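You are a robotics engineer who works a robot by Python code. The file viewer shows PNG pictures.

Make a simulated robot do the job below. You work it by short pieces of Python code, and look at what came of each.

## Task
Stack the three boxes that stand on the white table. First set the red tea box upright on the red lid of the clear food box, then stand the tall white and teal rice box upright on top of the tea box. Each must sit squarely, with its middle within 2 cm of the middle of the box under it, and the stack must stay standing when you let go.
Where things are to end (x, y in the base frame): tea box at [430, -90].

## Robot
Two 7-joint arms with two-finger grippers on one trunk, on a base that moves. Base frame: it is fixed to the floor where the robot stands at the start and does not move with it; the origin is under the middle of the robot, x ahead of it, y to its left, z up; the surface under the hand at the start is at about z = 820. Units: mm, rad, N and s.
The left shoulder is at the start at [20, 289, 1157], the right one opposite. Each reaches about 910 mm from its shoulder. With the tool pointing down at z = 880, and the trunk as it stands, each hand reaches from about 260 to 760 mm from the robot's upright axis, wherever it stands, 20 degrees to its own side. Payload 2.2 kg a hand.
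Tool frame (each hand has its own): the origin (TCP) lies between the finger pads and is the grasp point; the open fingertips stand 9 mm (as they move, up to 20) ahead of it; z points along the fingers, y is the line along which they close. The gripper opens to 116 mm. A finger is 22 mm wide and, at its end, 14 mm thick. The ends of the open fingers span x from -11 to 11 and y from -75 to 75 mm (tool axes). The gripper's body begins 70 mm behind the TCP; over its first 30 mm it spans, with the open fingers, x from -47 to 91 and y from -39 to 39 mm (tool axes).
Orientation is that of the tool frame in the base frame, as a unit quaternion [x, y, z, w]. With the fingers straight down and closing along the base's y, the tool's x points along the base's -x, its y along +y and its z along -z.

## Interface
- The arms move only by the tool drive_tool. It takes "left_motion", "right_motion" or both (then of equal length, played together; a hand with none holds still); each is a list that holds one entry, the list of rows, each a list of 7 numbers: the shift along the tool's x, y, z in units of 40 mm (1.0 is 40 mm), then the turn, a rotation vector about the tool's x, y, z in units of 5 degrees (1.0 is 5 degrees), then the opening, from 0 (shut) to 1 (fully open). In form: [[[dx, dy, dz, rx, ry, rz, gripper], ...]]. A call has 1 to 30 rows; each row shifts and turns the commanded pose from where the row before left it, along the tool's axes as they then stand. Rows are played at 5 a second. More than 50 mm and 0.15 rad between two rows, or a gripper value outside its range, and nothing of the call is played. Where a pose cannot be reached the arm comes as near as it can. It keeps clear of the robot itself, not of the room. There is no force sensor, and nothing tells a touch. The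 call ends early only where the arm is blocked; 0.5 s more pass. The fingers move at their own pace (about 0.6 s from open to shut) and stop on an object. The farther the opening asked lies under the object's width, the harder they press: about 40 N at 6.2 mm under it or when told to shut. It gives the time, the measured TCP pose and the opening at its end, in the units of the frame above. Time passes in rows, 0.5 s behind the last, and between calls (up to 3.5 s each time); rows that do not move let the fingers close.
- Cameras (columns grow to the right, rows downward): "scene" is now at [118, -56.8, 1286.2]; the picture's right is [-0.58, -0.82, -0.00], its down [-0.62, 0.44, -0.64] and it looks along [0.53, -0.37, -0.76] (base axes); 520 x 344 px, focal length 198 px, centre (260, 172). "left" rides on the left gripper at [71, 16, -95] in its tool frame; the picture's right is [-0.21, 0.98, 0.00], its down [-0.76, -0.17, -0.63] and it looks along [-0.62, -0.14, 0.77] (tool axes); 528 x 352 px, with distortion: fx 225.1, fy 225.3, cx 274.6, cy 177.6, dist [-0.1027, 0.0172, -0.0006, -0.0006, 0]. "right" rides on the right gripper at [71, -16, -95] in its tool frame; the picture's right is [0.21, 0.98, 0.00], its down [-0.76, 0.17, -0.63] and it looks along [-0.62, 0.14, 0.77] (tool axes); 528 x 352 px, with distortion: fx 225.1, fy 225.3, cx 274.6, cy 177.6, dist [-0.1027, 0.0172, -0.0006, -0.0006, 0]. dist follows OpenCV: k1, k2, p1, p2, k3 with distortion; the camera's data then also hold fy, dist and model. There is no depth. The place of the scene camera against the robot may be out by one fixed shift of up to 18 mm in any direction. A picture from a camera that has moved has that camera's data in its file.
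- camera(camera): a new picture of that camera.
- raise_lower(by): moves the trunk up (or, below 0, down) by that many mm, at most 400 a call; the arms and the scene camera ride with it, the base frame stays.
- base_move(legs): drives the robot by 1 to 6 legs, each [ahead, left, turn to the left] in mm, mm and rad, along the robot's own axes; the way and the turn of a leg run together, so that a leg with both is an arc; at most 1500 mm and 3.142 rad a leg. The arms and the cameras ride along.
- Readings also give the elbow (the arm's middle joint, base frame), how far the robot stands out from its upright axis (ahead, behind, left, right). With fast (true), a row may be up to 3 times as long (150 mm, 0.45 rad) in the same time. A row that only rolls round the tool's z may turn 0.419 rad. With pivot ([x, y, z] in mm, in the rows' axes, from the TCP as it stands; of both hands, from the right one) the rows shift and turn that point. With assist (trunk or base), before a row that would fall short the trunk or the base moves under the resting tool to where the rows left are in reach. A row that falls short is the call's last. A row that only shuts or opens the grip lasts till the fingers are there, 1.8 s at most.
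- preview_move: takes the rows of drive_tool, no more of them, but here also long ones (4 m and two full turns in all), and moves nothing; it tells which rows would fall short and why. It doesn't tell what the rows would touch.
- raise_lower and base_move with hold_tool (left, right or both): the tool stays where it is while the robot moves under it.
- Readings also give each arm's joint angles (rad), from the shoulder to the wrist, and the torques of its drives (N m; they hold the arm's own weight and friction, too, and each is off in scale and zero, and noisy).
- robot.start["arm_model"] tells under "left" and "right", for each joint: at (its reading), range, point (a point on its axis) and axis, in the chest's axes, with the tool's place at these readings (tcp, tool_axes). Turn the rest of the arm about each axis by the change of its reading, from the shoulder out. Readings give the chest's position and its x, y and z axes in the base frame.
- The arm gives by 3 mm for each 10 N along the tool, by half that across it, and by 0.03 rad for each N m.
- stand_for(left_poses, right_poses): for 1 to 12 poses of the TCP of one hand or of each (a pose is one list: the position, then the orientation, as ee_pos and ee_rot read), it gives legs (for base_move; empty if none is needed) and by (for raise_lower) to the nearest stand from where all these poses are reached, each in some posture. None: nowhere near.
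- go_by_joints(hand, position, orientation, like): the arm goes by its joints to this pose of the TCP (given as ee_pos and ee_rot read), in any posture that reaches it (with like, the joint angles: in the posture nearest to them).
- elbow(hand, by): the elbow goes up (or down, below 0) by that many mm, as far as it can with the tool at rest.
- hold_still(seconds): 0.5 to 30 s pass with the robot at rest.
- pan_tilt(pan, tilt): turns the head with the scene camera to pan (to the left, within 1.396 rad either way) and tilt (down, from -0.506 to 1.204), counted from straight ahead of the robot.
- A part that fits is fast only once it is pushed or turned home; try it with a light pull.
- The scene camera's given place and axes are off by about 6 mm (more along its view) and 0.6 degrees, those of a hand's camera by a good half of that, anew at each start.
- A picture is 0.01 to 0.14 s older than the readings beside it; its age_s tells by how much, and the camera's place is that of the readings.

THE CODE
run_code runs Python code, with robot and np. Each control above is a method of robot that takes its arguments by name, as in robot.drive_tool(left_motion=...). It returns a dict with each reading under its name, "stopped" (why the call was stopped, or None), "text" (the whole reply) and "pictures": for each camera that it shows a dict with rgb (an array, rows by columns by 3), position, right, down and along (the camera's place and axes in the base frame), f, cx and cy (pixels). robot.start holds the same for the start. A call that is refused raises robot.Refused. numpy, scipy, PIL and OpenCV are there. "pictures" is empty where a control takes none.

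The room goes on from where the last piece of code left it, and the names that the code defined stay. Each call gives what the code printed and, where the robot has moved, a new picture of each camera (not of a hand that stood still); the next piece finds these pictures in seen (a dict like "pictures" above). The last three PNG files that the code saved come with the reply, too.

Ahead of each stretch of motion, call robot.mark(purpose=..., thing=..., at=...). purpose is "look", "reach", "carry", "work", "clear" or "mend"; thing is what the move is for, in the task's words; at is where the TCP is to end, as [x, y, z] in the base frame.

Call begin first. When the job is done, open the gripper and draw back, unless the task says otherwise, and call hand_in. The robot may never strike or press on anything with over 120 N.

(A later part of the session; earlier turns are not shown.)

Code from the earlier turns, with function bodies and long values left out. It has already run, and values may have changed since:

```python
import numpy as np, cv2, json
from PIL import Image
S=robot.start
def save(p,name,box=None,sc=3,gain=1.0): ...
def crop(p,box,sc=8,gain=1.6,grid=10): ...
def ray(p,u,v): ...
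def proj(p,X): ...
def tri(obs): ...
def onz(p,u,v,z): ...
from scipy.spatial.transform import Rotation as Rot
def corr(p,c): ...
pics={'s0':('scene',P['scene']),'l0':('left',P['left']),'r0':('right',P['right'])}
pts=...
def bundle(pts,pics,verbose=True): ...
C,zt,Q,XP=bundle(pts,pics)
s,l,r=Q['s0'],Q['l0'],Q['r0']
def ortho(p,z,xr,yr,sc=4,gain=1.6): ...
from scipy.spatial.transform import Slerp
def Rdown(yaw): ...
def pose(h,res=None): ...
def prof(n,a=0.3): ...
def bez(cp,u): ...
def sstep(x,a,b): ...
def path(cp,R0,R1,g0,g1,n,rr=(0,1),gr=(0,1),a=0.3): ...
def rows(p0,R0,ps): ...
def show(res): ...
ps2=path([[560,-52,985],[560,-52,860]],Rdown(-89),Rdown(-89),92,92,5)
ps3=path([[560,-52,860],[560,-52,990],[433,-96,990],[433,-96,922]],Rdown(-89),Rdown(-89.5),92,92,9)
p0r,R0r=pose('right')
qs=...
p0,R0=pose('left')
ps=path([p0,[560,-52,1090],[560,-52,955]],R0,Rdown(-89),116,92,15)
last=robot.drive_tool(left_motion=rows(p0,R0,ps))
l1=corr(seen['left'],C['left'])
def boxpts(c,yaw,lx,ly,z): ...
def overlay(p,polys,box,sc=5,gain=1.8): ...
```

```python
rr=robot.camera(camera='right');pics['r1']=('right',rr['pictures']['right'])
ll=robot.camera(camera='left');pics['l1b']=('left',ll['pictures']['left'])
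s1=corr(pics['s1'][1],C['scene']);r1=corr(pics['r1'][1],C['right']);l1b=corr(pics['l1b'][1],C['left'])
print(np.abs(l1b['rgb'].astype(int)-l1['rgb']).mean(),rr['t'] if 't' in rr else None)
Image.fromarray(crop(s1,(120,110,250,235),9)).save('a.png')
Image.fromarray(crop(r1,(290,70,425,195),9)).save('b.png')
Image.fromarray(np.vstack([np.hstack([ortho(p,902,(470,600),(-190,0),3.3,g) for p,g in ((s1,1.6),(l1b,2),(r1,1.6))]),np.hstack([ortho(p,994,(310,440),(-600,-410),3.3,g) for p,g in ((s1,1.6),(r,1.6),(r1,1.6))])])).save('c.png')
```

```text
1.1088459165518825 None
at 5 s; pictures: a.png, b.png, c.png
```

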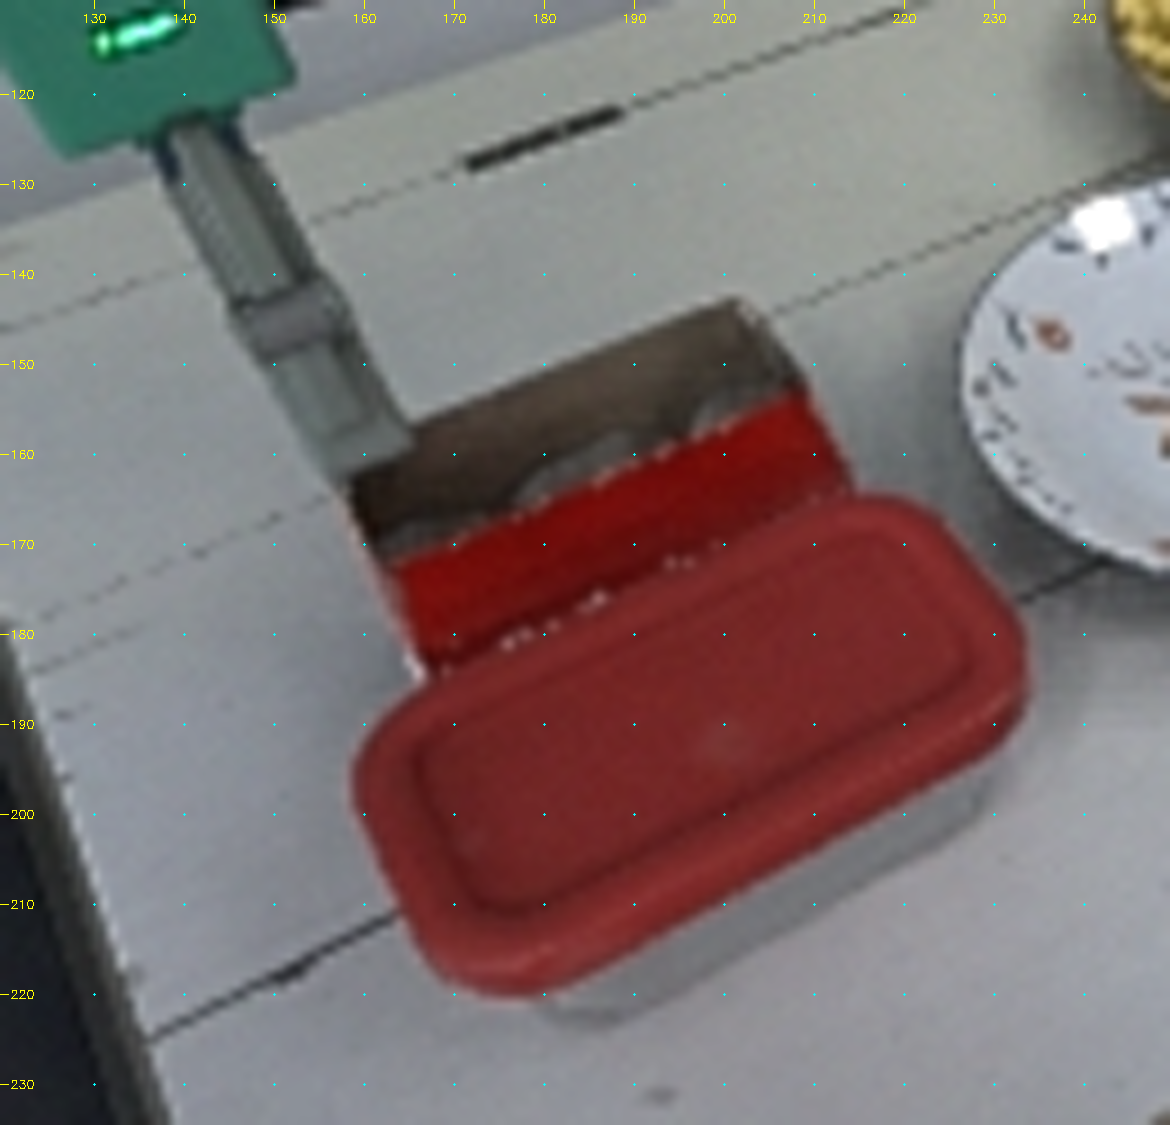

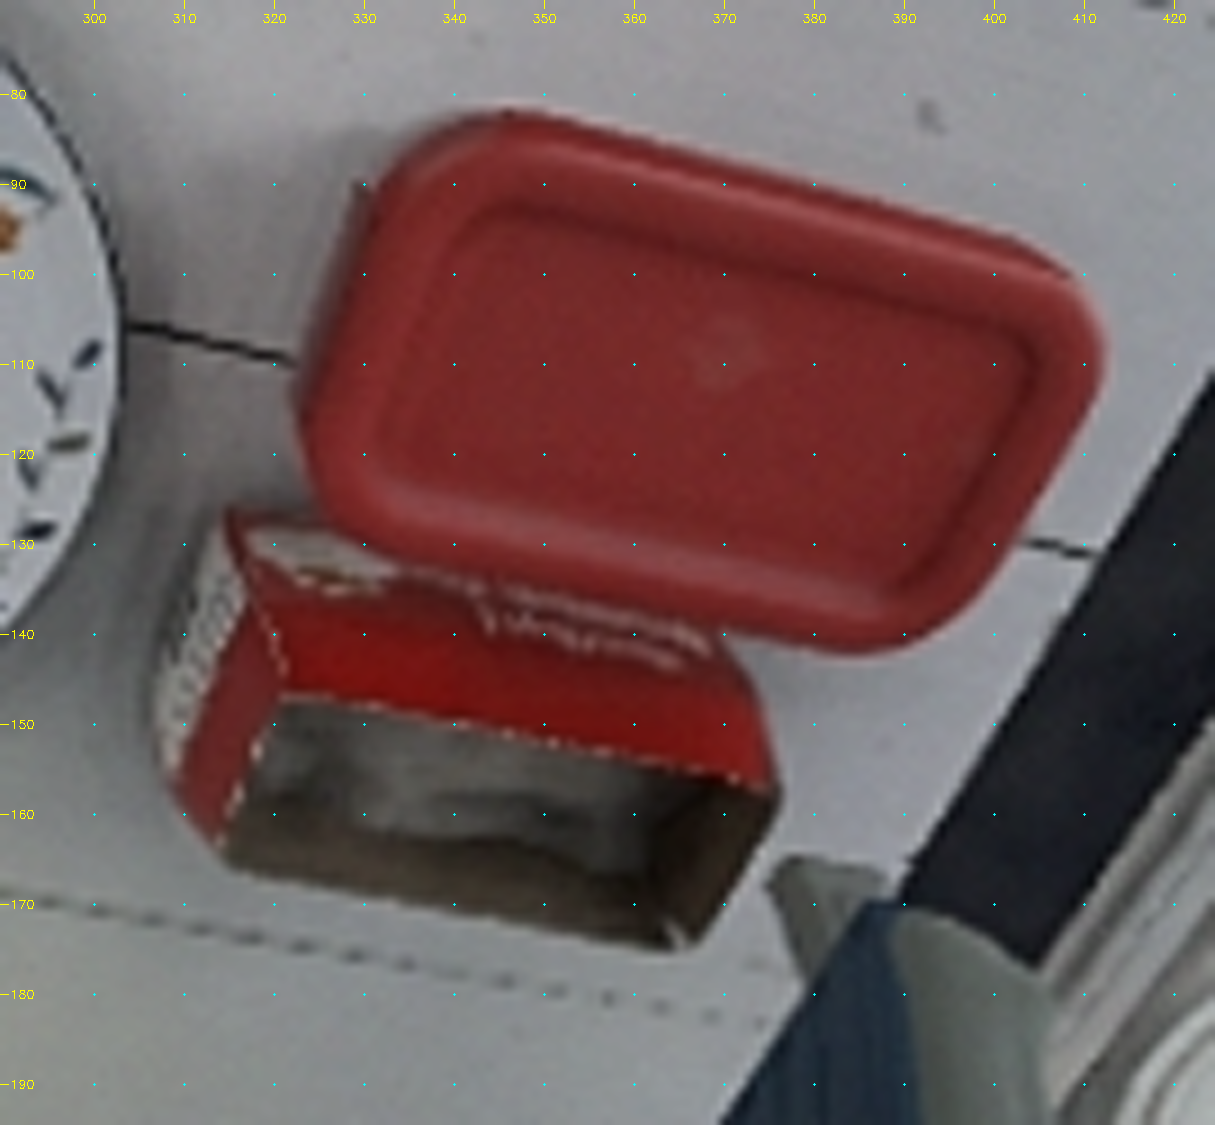

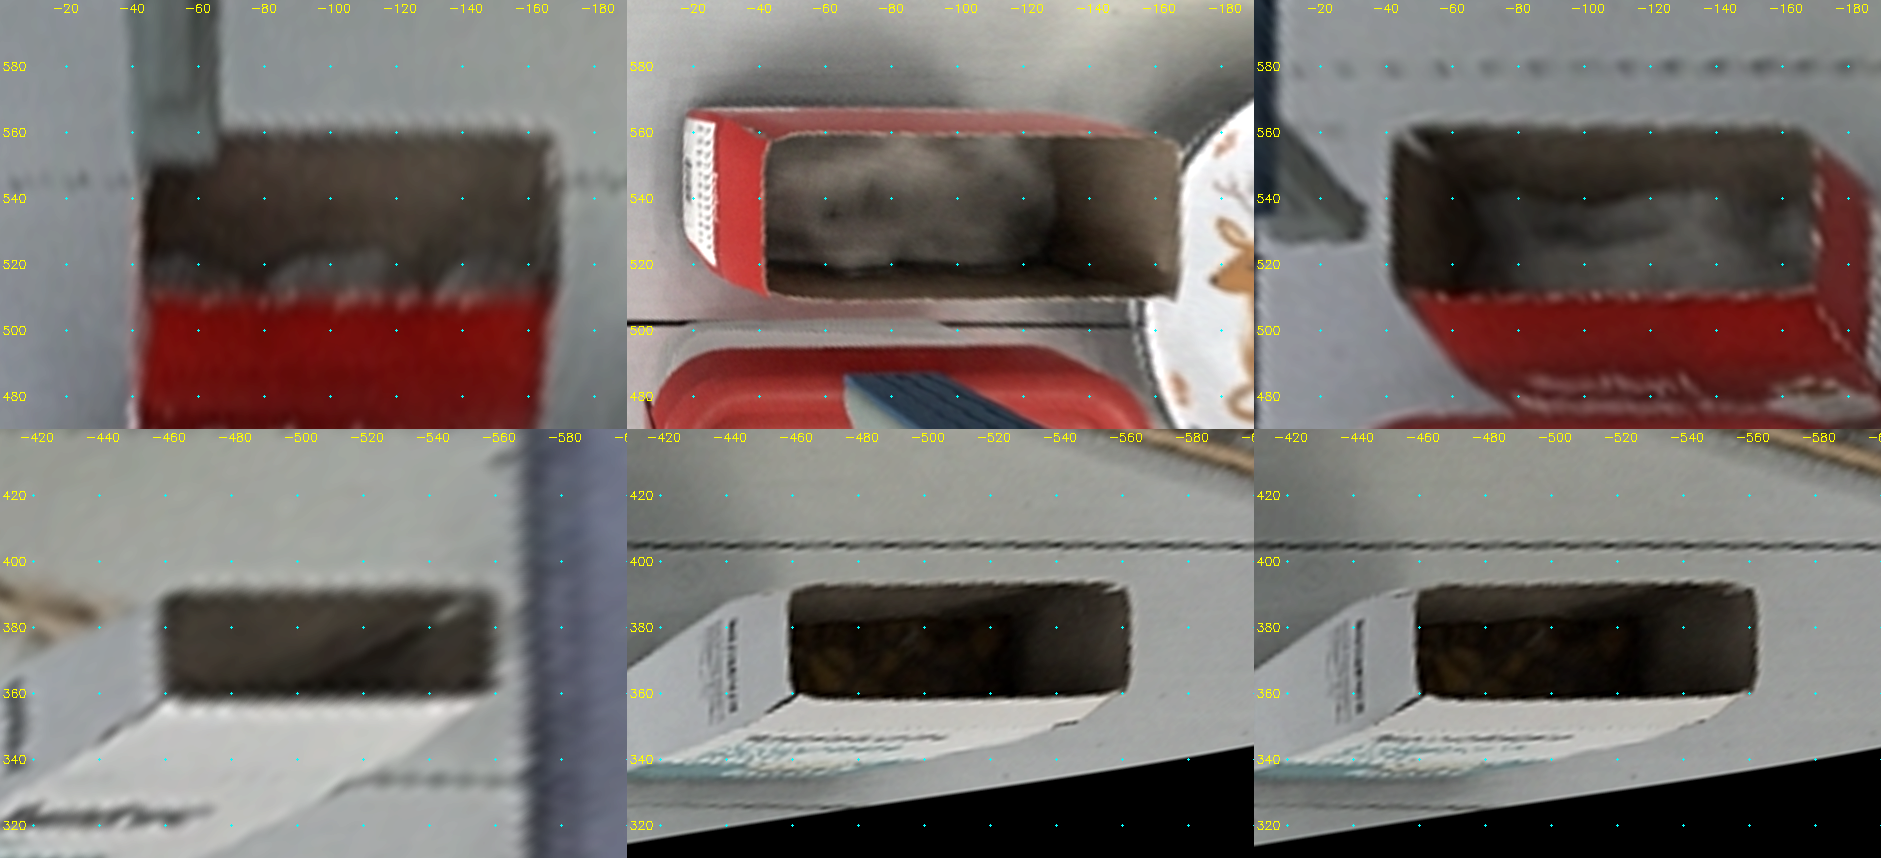

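```python
def toolplane(p,tp,tR,x,yr,zr,sc=8,gain=2):
    ys=np.arange(yr[0],yr[1],1/sc);zs=np.arange(zr[0],zr[1],1/sc)
    ZZ,YY=np.meshgrid(zs,ys,indexing='ij')
    W=tR.apply(np.c_[np.full(YY.size,x),YY.ravel(),ZZ.ravel()])+tp
    uv=proj(p,W).astype(np.float32)
    im=cv2.remap(p['rgb'],uv[:,0].reshape(YY.shape),uv[:,1].reshape(YY.shape),cv2.INTER_CUBIC)
    im=np.clip(im.astype(float)*gain,0,255).astype(np.uint8).copy()
    for z in range(zr[0],zr[1],10):
        cv2.putText(im,str(z),(2,int((z-zr[0])*sc)+4),cv2.FONT_HERSHEY_SIMPLEX,0.4,(255,255,0),1)
        for y in range(yr[0],yr[1],10): cv2.circle(im,(int((y-yr[0])*sc),int((z-zr[0])*sc)),1,(0,255,255),-1)
    for y in range(yr[0],yr[1],10): cv2.putText(im,str(y),(int((y-yr[0])*sc)-10,12),cv2.FONT_HERSHEY_SIMPLEX,0.4,(255,255,0),1)
    return im
tp,tR=pose('left')
Image.fromarray(toolplane(l1b,tp,tR,11,(-90,90),(-60,40))).save('a.png')
Image.fromarray(crop(l1b,(0,0,264,176),6,1.8)).save('b.png')
Image.fromarray(crop(l1b,(190,70,310,290),7,1.8)).save('c.png')
for n in ['flA','flB','flC','flD','hL','hR','sp3','sp5','bign','eye','sp2']: print(n,proj(l1b,XP[n]).round(1))
```

```text
flA [[241.9 271.8]]
flB [[296.5 268.3]]
flC [[297.8 235.1]]
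flD [[228.3 236.3]]
hL [[471.4 125.9]]
hR [[456.6 168.5]]
sp3 [[113.7 122.9]]
sp5 [[269. 170.]]
bign [[-2.7 62.3]]
eye [[265.9 244.3]]
sp2 [[209.1 258.7]]
at 5 s; pictures: a.png, b.png, c.png
```

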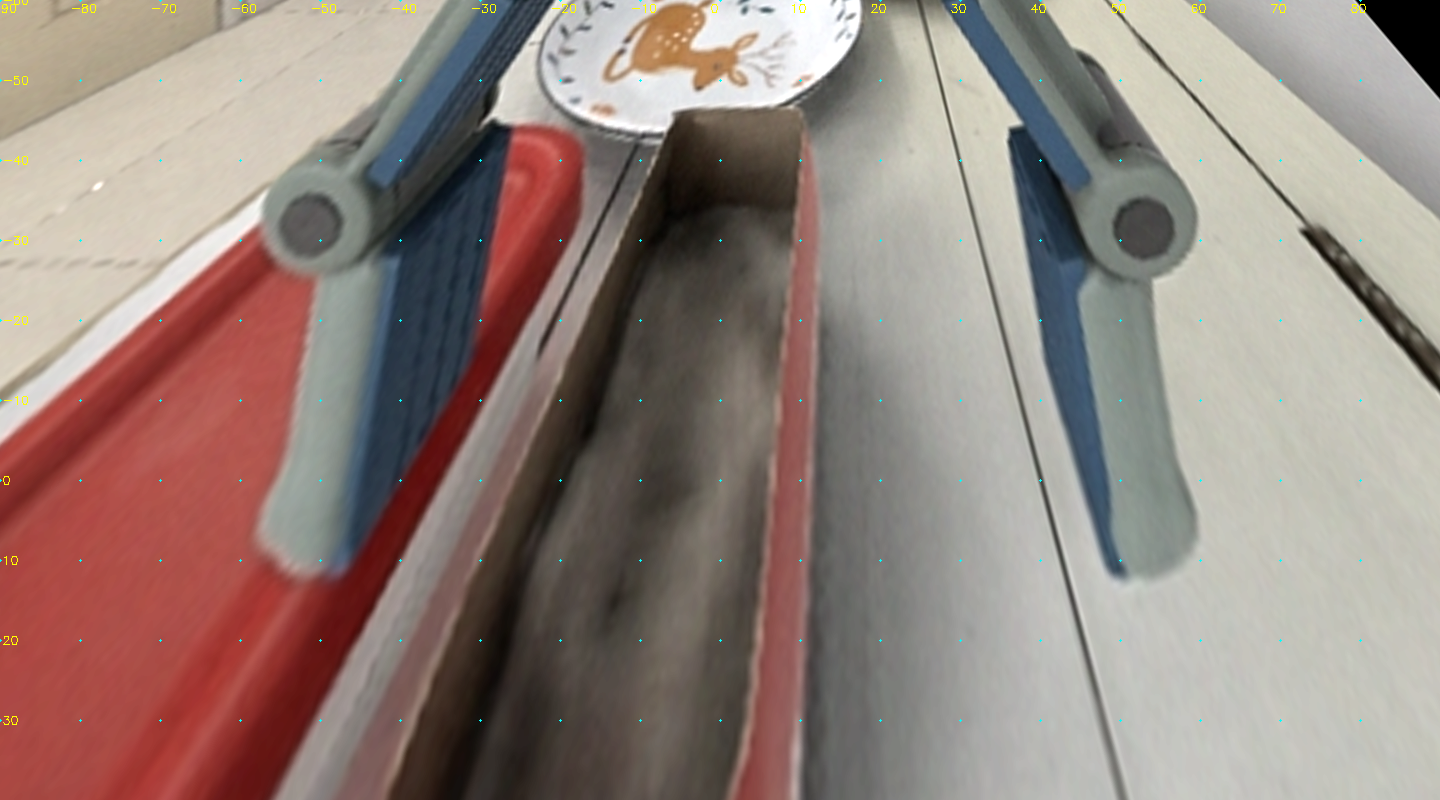

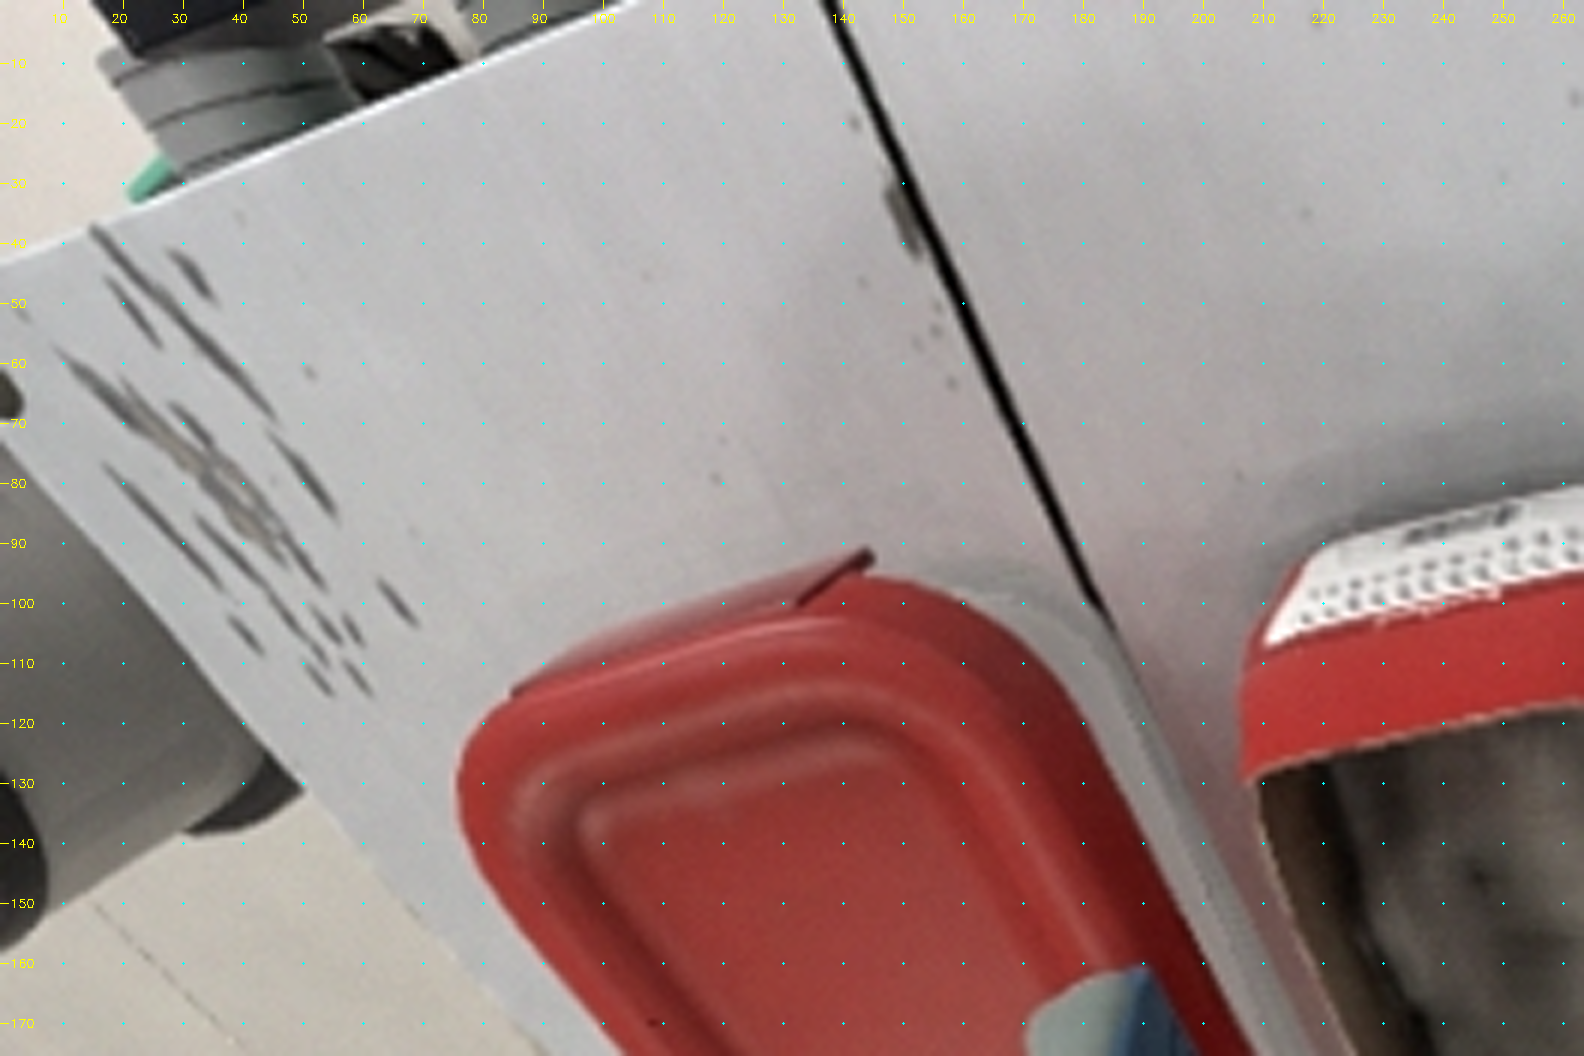

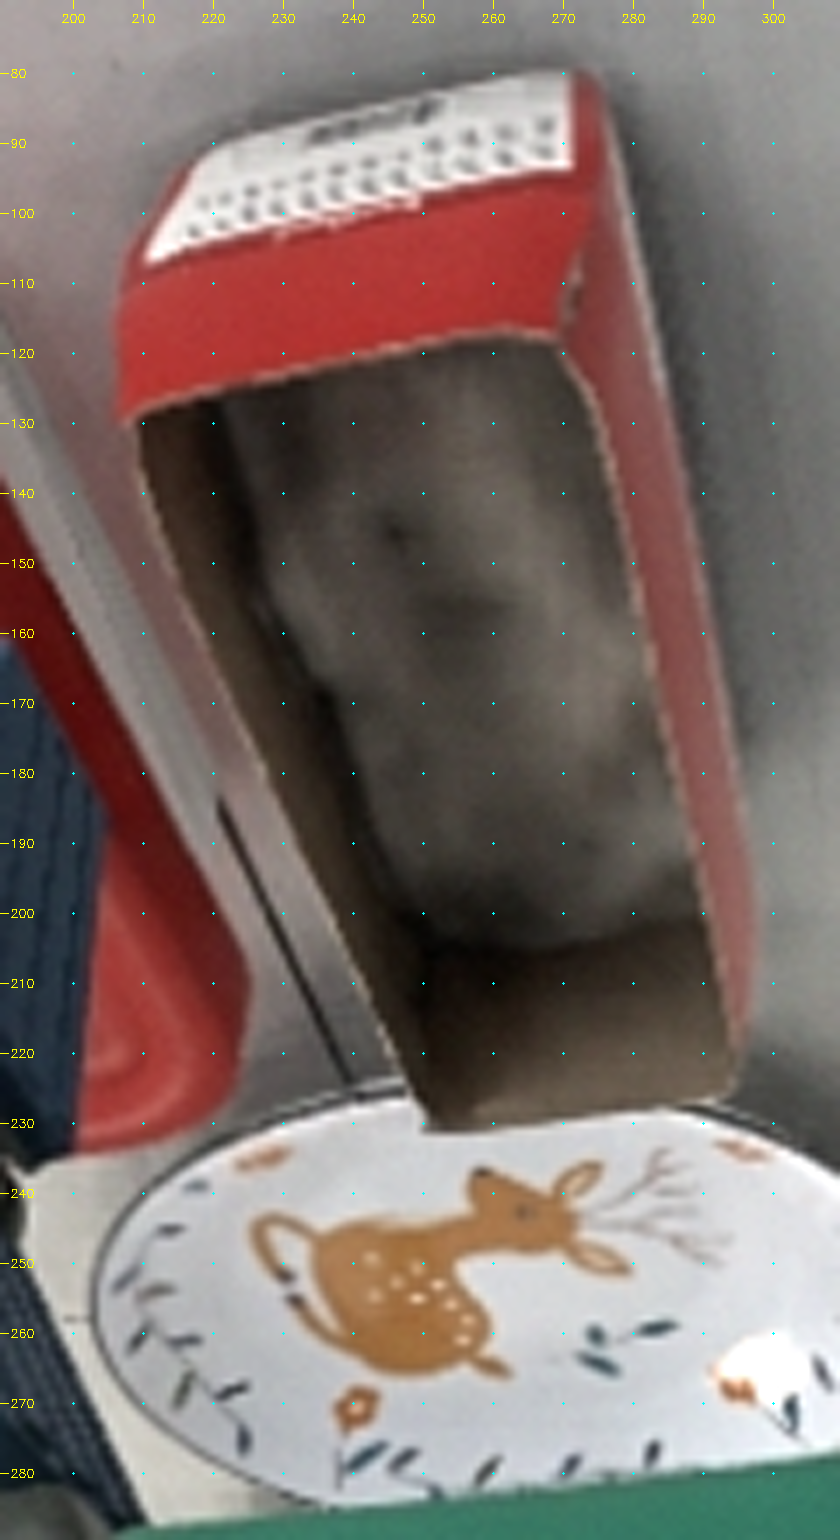

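```python
pics.pop('l1');pics['l1']=pics.pop('l1b')
for n,uv in dict(flA=(240.5,270.8),flB=(295,268.3),flC=(295.5,234),flD=(227,235),eye=(264,242.8)).items(): pts[n][1]['l1']=uv
for n,uv in dict(flC=(236.5,146.7),hL=(171.3,127.9),hR=(188.5,121.9),sp3=(192.8,231.4)).items(): pts[n][1]['s1']=uv
pts['sp3'][1]['r1']=(392.7,82.4)
pts['scr1']=(1,dict(l1=(65.8,100),r0=(418,69.3),s0=(183,254.3)))
pts['scr2']=(1,dict(l1=(31.5,45.5),r0=(438.3,79.5),s0=(156.5,267.3)))
pts['knot']=(1,dict(l1=(149.7,36.5),l0=(278.5,41.7),s0=(152.5,217.7),s1=(151.7,217.6)))
pts['tNL']=(0,dict(l1=(207.7,129),r1=(375,157.3),s1=(163.5,172.5)))
pts['tNR']=(0,dict(l1=(250.3,231),r1=(321,146.7),s1=(208.8,152.5)))
Image.fromarray(crop(l1b,(430,105,500,185),8,1.8)).save('a.png')
C,zt,Q,XP=bundle(pts,pics)
l1,r1,s1=Q['l1'],Q['r1'],Q['s1'];s,l,r=Q['s0'],Q['l0'],Q['r0']
Image.fromarray(np.hstack([ortho(p,902,(470,600),(-190,0),3.3,g) for p,g in ((s1,1.6),(l1,2),(r1,1.6))])).save('b.png')
Image.fromarray(np.hstack([ortho(p,884,(370,500),(-190,0),3.3,g) for p,g in ((l,1.6),(l1,2),(r1,1.6))])).save('c.png')
print('bottom corners',onz(l1,218,91,zt),onz(l1,275,80,zt),onz(r1,314.5,126,zt),onz(r1,306.5,147,zt))
```

```text
scene [-2.5  5.8 10.1] [ 0.05  0.32 -0.93]
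left [ 2.9 -2.  -3.6] [0.05 0.04 0.47]
right [-1.3 -0.6 -0.5] [ 0.14  0.04 -0.13]
table 819.7421179740425
flA [ 429.2 -365.6  836.2] {'s0': [0.1, -0.1], 'l0': [0.2, -0.1], 'r0': [-0.0, -0.1], 'l1': [-0.0, 0.1]}
flB [ 534.2 -375.1  837.2] {'s0': [0.2, -0.1], 'l0': [-0.2, 0.2], 'r0': [0.1, 0.2], 'l1': [-0.2, -0.3]}
flC [ 550.7 -271.   836. ] {'s0': [0.1, 0.1], 'l0': [0.1, -0.0], 'r0': [0.1, 0.0], 'l1': [0.1, 0.1], 's1': [0.1, 0.1]}
flD [ 442.9 -250.8  835.7] {'s0': [0.0, 0.3], 'l0': [0.1, 0.2], 'r0': [-0.1, 0.0], 'l1': [-0.1, 0.1]}
hL [ 786.5 -132.6  819.7] {'s0': [-0.1, 0.0], 'l0': [-0.3, -0.1], 'r0': [-0.0, 0.2], 's1': [-0.1, 0.0]}
hR [ 786.9 -198.7  819.8] {'s0': [0.3, -0.1], 'l0': [0.3, 0.2], 'r0': [0.1, -0.3], 's1': [-0.0, -0.1]}
nail [779.7  50.3 819.7] {'s0': [0.1, -0.1], 'l0': [0.0, 0.2], 'r0': [0.2, -0.2]}
sp1 [ 382.2 -377.7  819.8] {'l0': [0.0, -0.3], 'r0': [-0.1, 0.2]}
sp2 [ 370.4 -334.4  819.7] {'s0': [-0.1, -0.0], 'l0': [-0.1, -0.1], 'r0': [-0.0, 0.1]}
sp3 [370.3 -42.9 819.7] {'s0': [0.0, 0.1], 'r0': [0.1, -0.0], 's1': [-0.0, -0.1], 'r1': [-0.1, 0.0]}
bign [286.9  48.2 819.7] {'s0': [-0.1, -0.1], 'r0': [0.0, -0.1]}
sp4 [ 320.1 -238.9  819.7] {'s0': [-0.0, 0.0], 'r0': [-0.0, -0.0]}
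sp5 [ 531.6 -147.6  819.7] {'l0': [-0.0, 0.1], 'r0': [0.1, -0.1]}
eye [ 493.  -296.7  827. ] {'s0': [0.1, 0.1], 'l0': [0.2, 0.0], 'r0': [0.1, -0.2], 'l1': [0.2, 0.3]}
riceNL [ 358.2 -462.3  991.7] {'s0': [-0.1, -0.0], 'r0': [-0.0, -0.1]}
riceNR [ 359.4 -561.4  992.4] {'s0': [0.2, 0.0], 'r0': [0.0, 0.1]}
riceFL [ 389.8 -460.6  992.3] {'s0': [-0.6, -0.1], 'r0': [-0.1, -0.2]}
teaNR [ 536.2 -111.9  899.1] {'s0': [0.2, -0.1], 'l0': [0.1, -0.2], 'r0': [-0.0, 0.2]}
teaNL [534.   11.6 899.2] {'s0': [-0.5, 0.3], 'l0': [-0.4, -0.3], 'r0': [-0.4, 0.4]}
scr1 [333.   -4.2 819.7] {'l1': [-0.1, -0.1], 'r0': [-0.0, -0.0], 's0': [0.1, -0.1]}
scr2 [338.8  52.  819.8] {'l1': [0.0, -0.0], 'r0': [0.0, -0.0], 's0': [0.0, 0.0]}
knot [460.7  26.  819.9] {'l1': [-0.0, -0.2], 'l0': [-0.1, 0.0], 's0': [0.0, 0.0], 's1': [0.4, -0.0]}
tNL [510.9 -43.7 896.5] {'l1': [0.0, 0.1], 'r1': [-0.2, -0.1], 's1': [-0.6, 0.4]}
tNR [ 510.4 -167.9  899.7] {'l1': [0.1, -0.1], 'r1': [0.3, -0.0], 's1': [0.4, -0.3]}
bottom corners [505.6 -38.  819.7] [565.4 -39.8 819.7] [ 504.4 -172.5  819.7] [ 562.3 -173.8  819.7]
at 5 s; pictures: a.png, b.png, c.png
```

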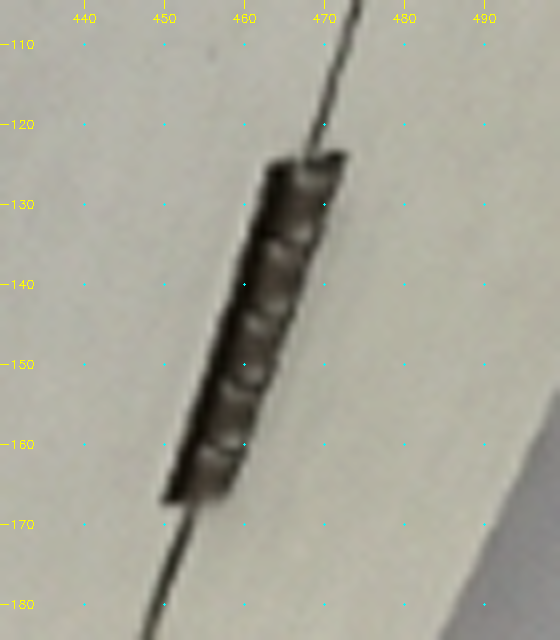

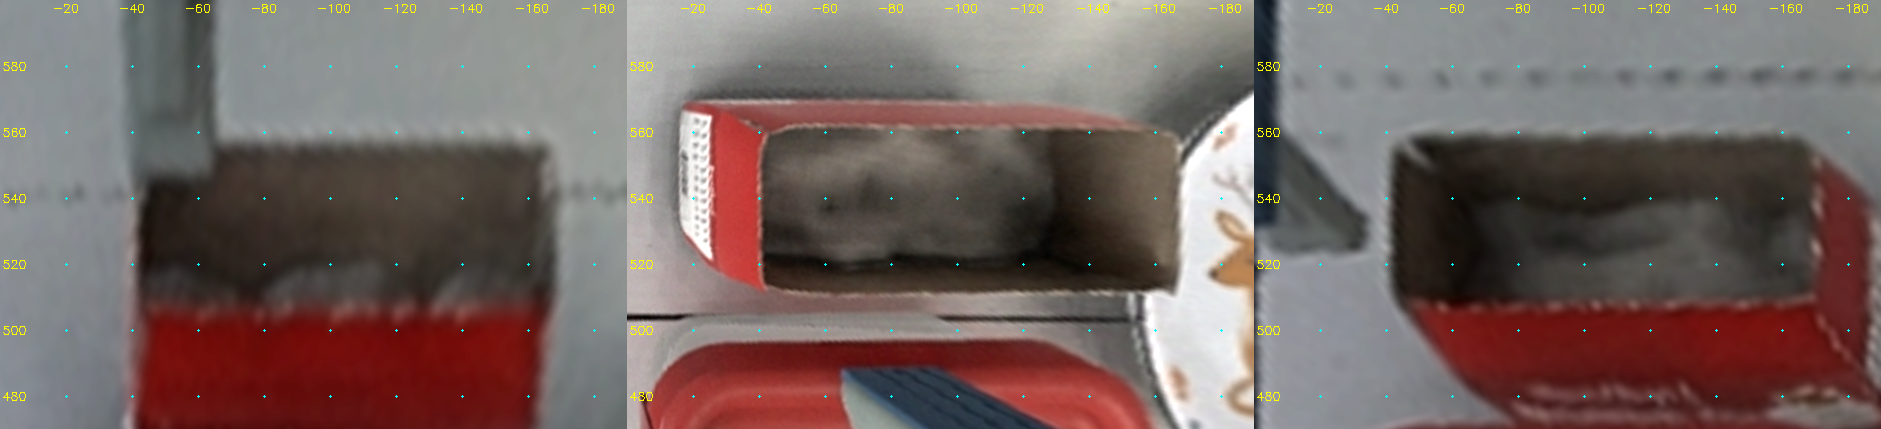

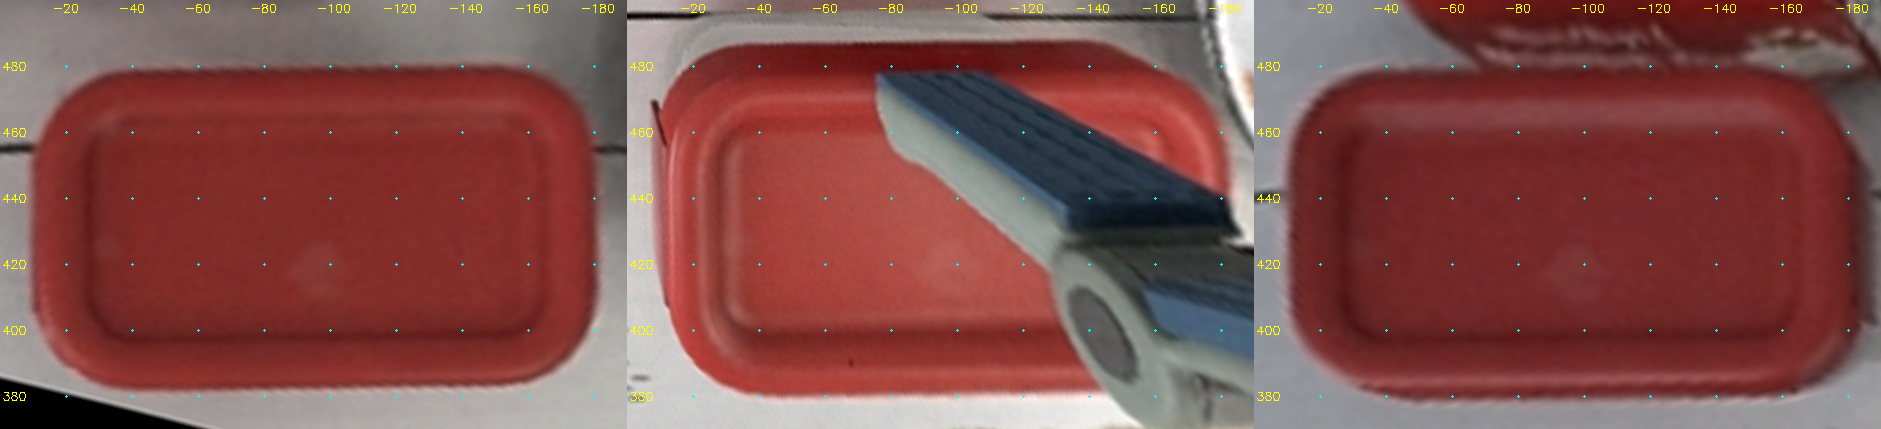

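```python
robot.mark(purpose='reach',thing='red tea box',at=[534,-105.5,862])
p0,R0=pose('left')
ps=path([p0,[534,-105.5,950],[534,-105.5,945],[534,-105.5,915]],R0,Rdown(-90.2),92,73,6)
last=robot.drive_tool(left_motion=rows(p0,R0,ps))
cmdL=ps[-1]
show(last)
```

```text
stopped None t 7.0
left [ 534.2 -104.2  916.1] yaw/tilts [-9.0e+01  8.0e-02  4.1e-01] w 71.2 q [1.936, -0.346, 0.785, 1.002, -0.705, -1.108, -0.588] tq [23.5, 5.27, 3.71, -5.66, -0.04, -0.03, -0.03] elbow [342.9, 145.3, 1254.6]
right [ 371.2 -297.1 1197. ] yaw/tilts [0.11 0.   0.11] w 114.4 q [2.969, 0.644, 0.55, 2.012, -0.653, -1.381, 0.703] tq [9.64, -5.7, 5.67, -7.1, 0.12, -0.01, 0.07] elbow [98.8, -495.0, 1450.8]
[4.0, -2.9, 1155.7] [-2.2, -1.3, -0.003]
at 7 s; pictures: scene, left
```

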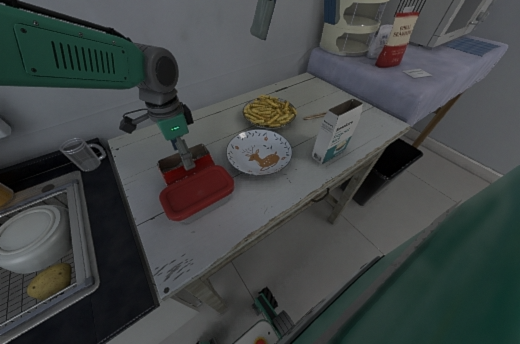

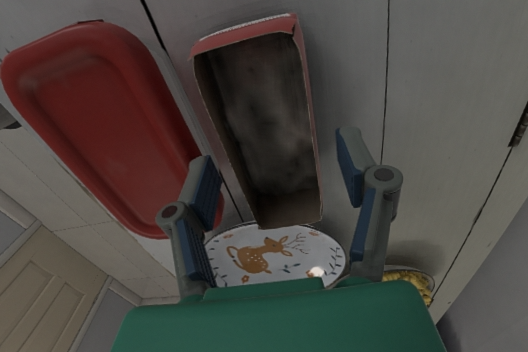

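```python
pics['l2']=('left',seen['left'])
l2=corr(seen['left'],C['left']);tp,tR=pose('left')
Image.fromarray(toolplane(l2,tp,tR,11,(-90,90),(-60,40),7)).save('a.png')
Image.fromarray(ortho(l2,898,(460,600),(-190,-20),6,2)).save('b.png')
Image.fromarray(crop(l2,(150,0,370,300),4,1.9)).save('c.png')
```

```text
at 7 s; pictures: a.png, b.png, c.png
```

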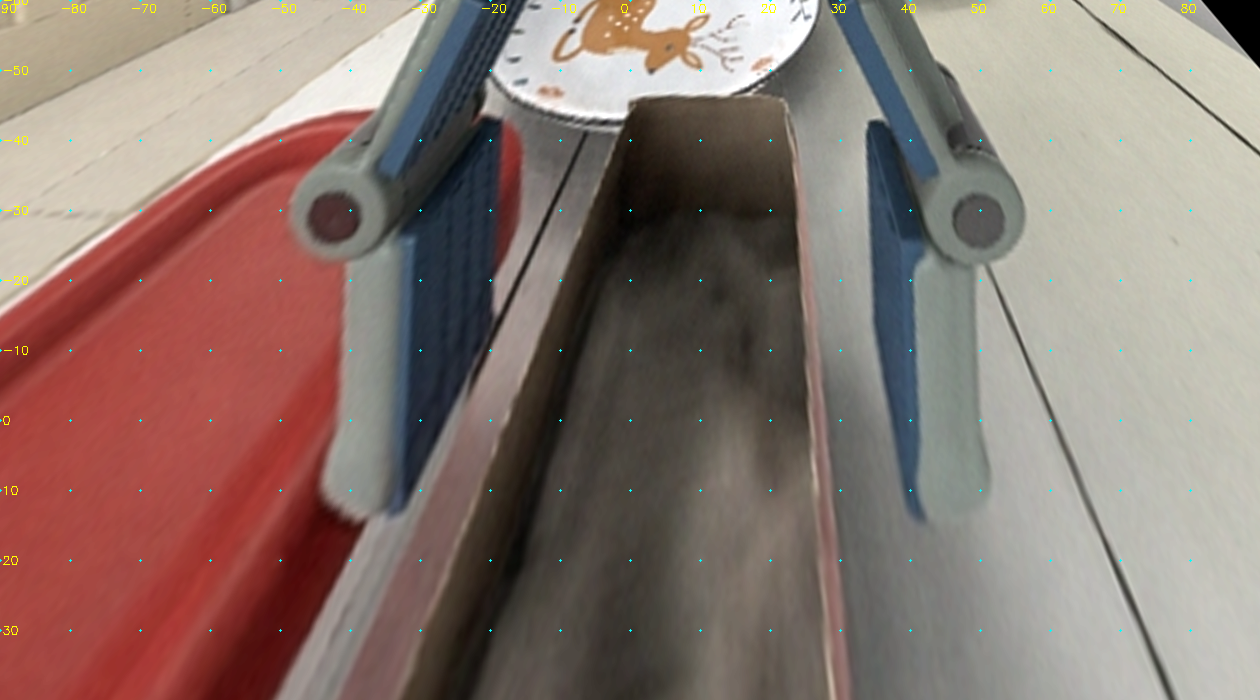

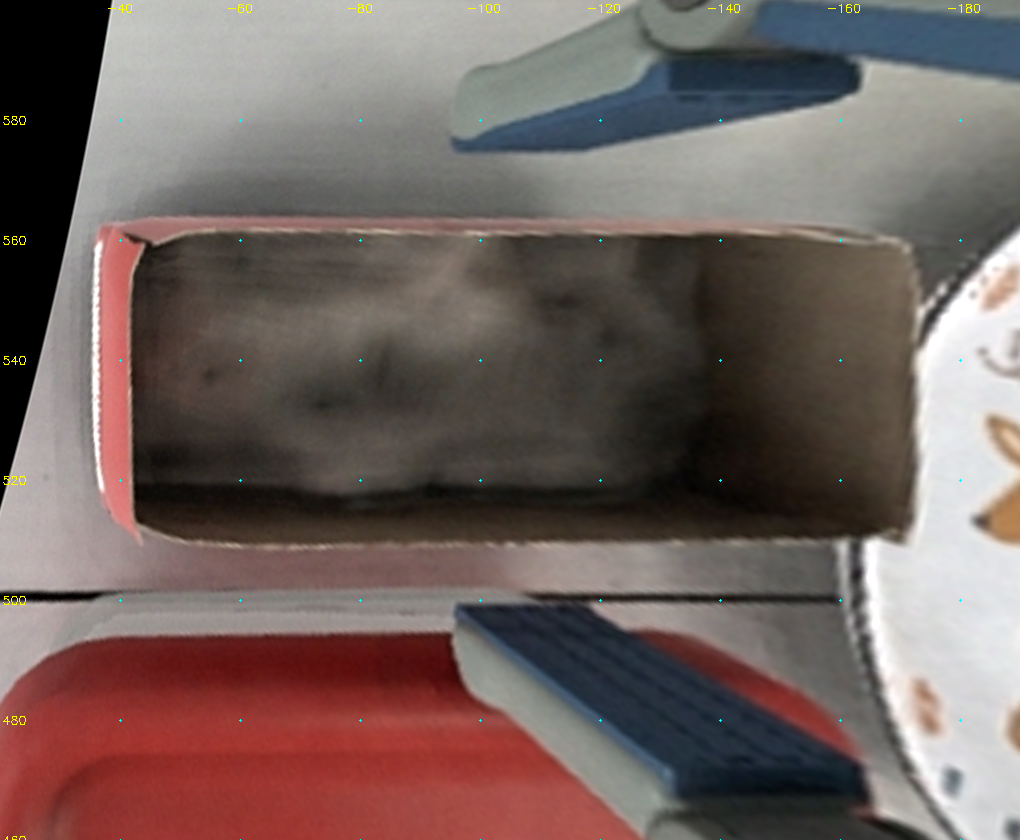

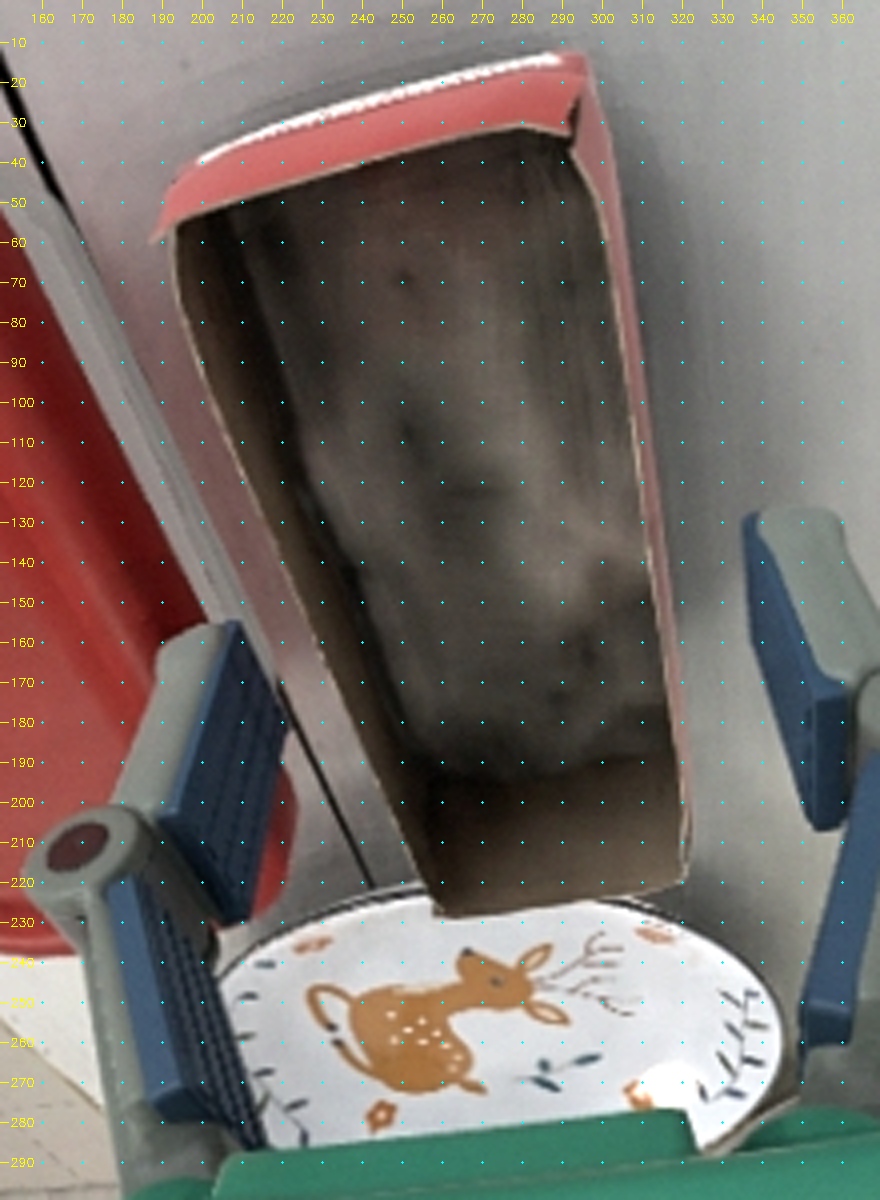

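```python
robot.mark(purpose='reach',thing='red tea box',at=[532,-105.5,862])
p0,R0=pose('left')
ps=path([p0,[532,-105.5,900],[532,-105.5,890],[532,-105.5,862]],R0,Rdown(-90.2),73,73,5)
ps+=[(ps[-1][0],ps[-1][1],73),(ps[-1][0],ps[-1][1],56),(ps[-1][0],ps[-1][1],56)]
last=robot.drive_tool(left_motion=rows(p0,R0,ps))
cmdL=ps[-1]
show(last)
```

```text
stopped None t 9.8
left [ 533.4 -106.2  860.4] yaw/tilts [-90.16  -0.24  -0.24] w 60.4 q [1.81, -0.346, 0.789, 0.976, -0.817, -1.051, -0.552] tq [21.85, 3.06, 3.24, -4.25, 0.06, 0.08, 0.02] elbow [353.1, 149.0, 1217.4]
right [ 371.2 -297.1 1197. ] yaw/tilts [0.11 0.   0.11] w 114.4 q [2.967, 0.646, 0.548, 2.018, -0.656, -1.374, 0.705] tq [9.32, -6.28, 5.67, -7.04, 0.13, -0.02, 0.08] elbow [95.6, -494.1, 1450.4]
[4.6, -2.5, 1157.5] [-2.2, -1.3, -0.003]
at 10 s; pictures: scene, left
```

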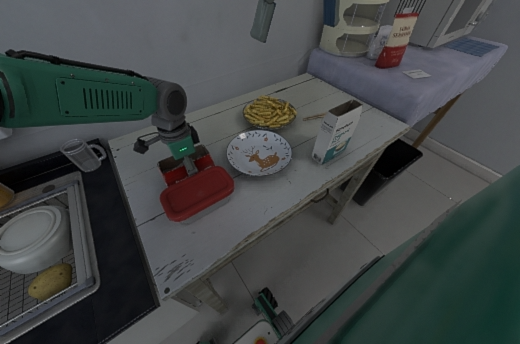

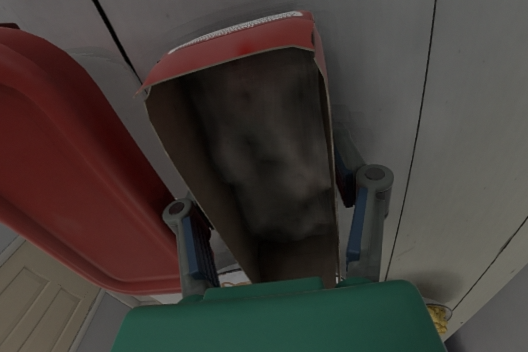

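```python
pics['l3']=('left',seen['left']);gp,gR=pose('left')
p0,R0=pose('left')
cp=[p0,[533.4,-106.2,965],[533.4,-106.2,990],[430.5,-95.5,980],[430.5,-95.5,940]]
B=np.array([bez(cp,u) for u in np.linspace(0,1,200)])
print('least height of bottom over rim while above the lid',(B[B[:,0]<516][:,2]-40.7-886).min())
ps=path(cp,R0,Rdown(-89.6),56,56,11,rr=(0.4,1))
robot.mark(purpose='carry',thing='red tea box',at=[430.5,-95.5,923])
last=robot.drive_tool(left_motion=rows(p0,R0,ps))
cmdL=ps[-1]
show(last)
```

```text
least height of bottom over rim while above the lid 13.299999999999955
stopped None t 12.4
left [430.  -96.1 941. ] yaw/tilts [-8.96e+01  8.00e-02  2.40e-01] w 60.0 q [2.149, -0.255, 0.899, 1.484, -0.777, -0.951, -0.298] tq [21.15, 7.46, 4.67, -5.23, -0.06, -0.04, 0.0] elbow [319.6, 170.4, 1330.5]
right [ 371.4 -297.1 1197. ] yaw/tilts [0.11 0.   0.11] w 114.4 q [2.969, 0.644, 0.552, 2.009, -0.651, -1.382, 0.702] tq [9.26, -6.25, 5.75, -7.27, 0.14, 0.02, 0.06] elbow [97.3, -496.1, 1446.8]
[4.8, -3.3, 1154.8] [-2.2, -1.3, -0.003]
at 12 s; pictures: scene, left
```

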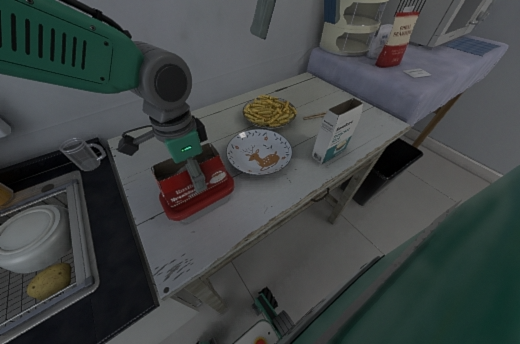

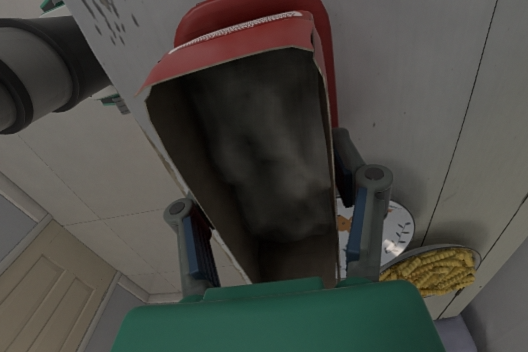

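```python
pics['l4']=('left',seen['left']);pics['s4']=('scene',seen['scene'])
pics['r4']=('right',robot.camera(camera='right')['pictures']['right'])
l4=corr(pics['l4'][1],C['left']);s4=corr(pics['s4'][1],C['scene']);r4=corr(pics['r4'][1],C['right'])
tp,tR=pose('left')
def moved(P_): return tR.apply(gR.inv().apply(np.array(P_)-gp))+tp
teaB=boxpts((535,-105.7),-0.3,61,136,819.7);teaT=boxpts((535,-105.7),-0.3,50,125,898.5)
lid=boxpts((431.5,-95.5),0.5,96,168,884)
print(moved(teaB).round(1))
polys=[moved(teaB),moved(teaT),lid]
Image.fromarray(np.hstack([crop(s4,(140,135,245,235),8),overlay(s4,polys,(140,135,245,235),8,1.6)])).save('a.png')
Image.fromarray(np.hstack([crop(r4,(310,70,450,180),6),overlay(r4,polys,(310,70,450,180),6,1.6)])).save('b.png')
Image.fromarray(overlay(l4,polys,(120,0,400,200),5,1.8)).save('c.png')
```

```text
[[ 401.2 -163.4  899.9]
 [ 400.5  -27.4  901. ]
 [ 461.5  -27.1  900.7]
 [ 462.2 -163.1  899.5]]
at 12 s; pictures: a.png, b.png, c.png
```

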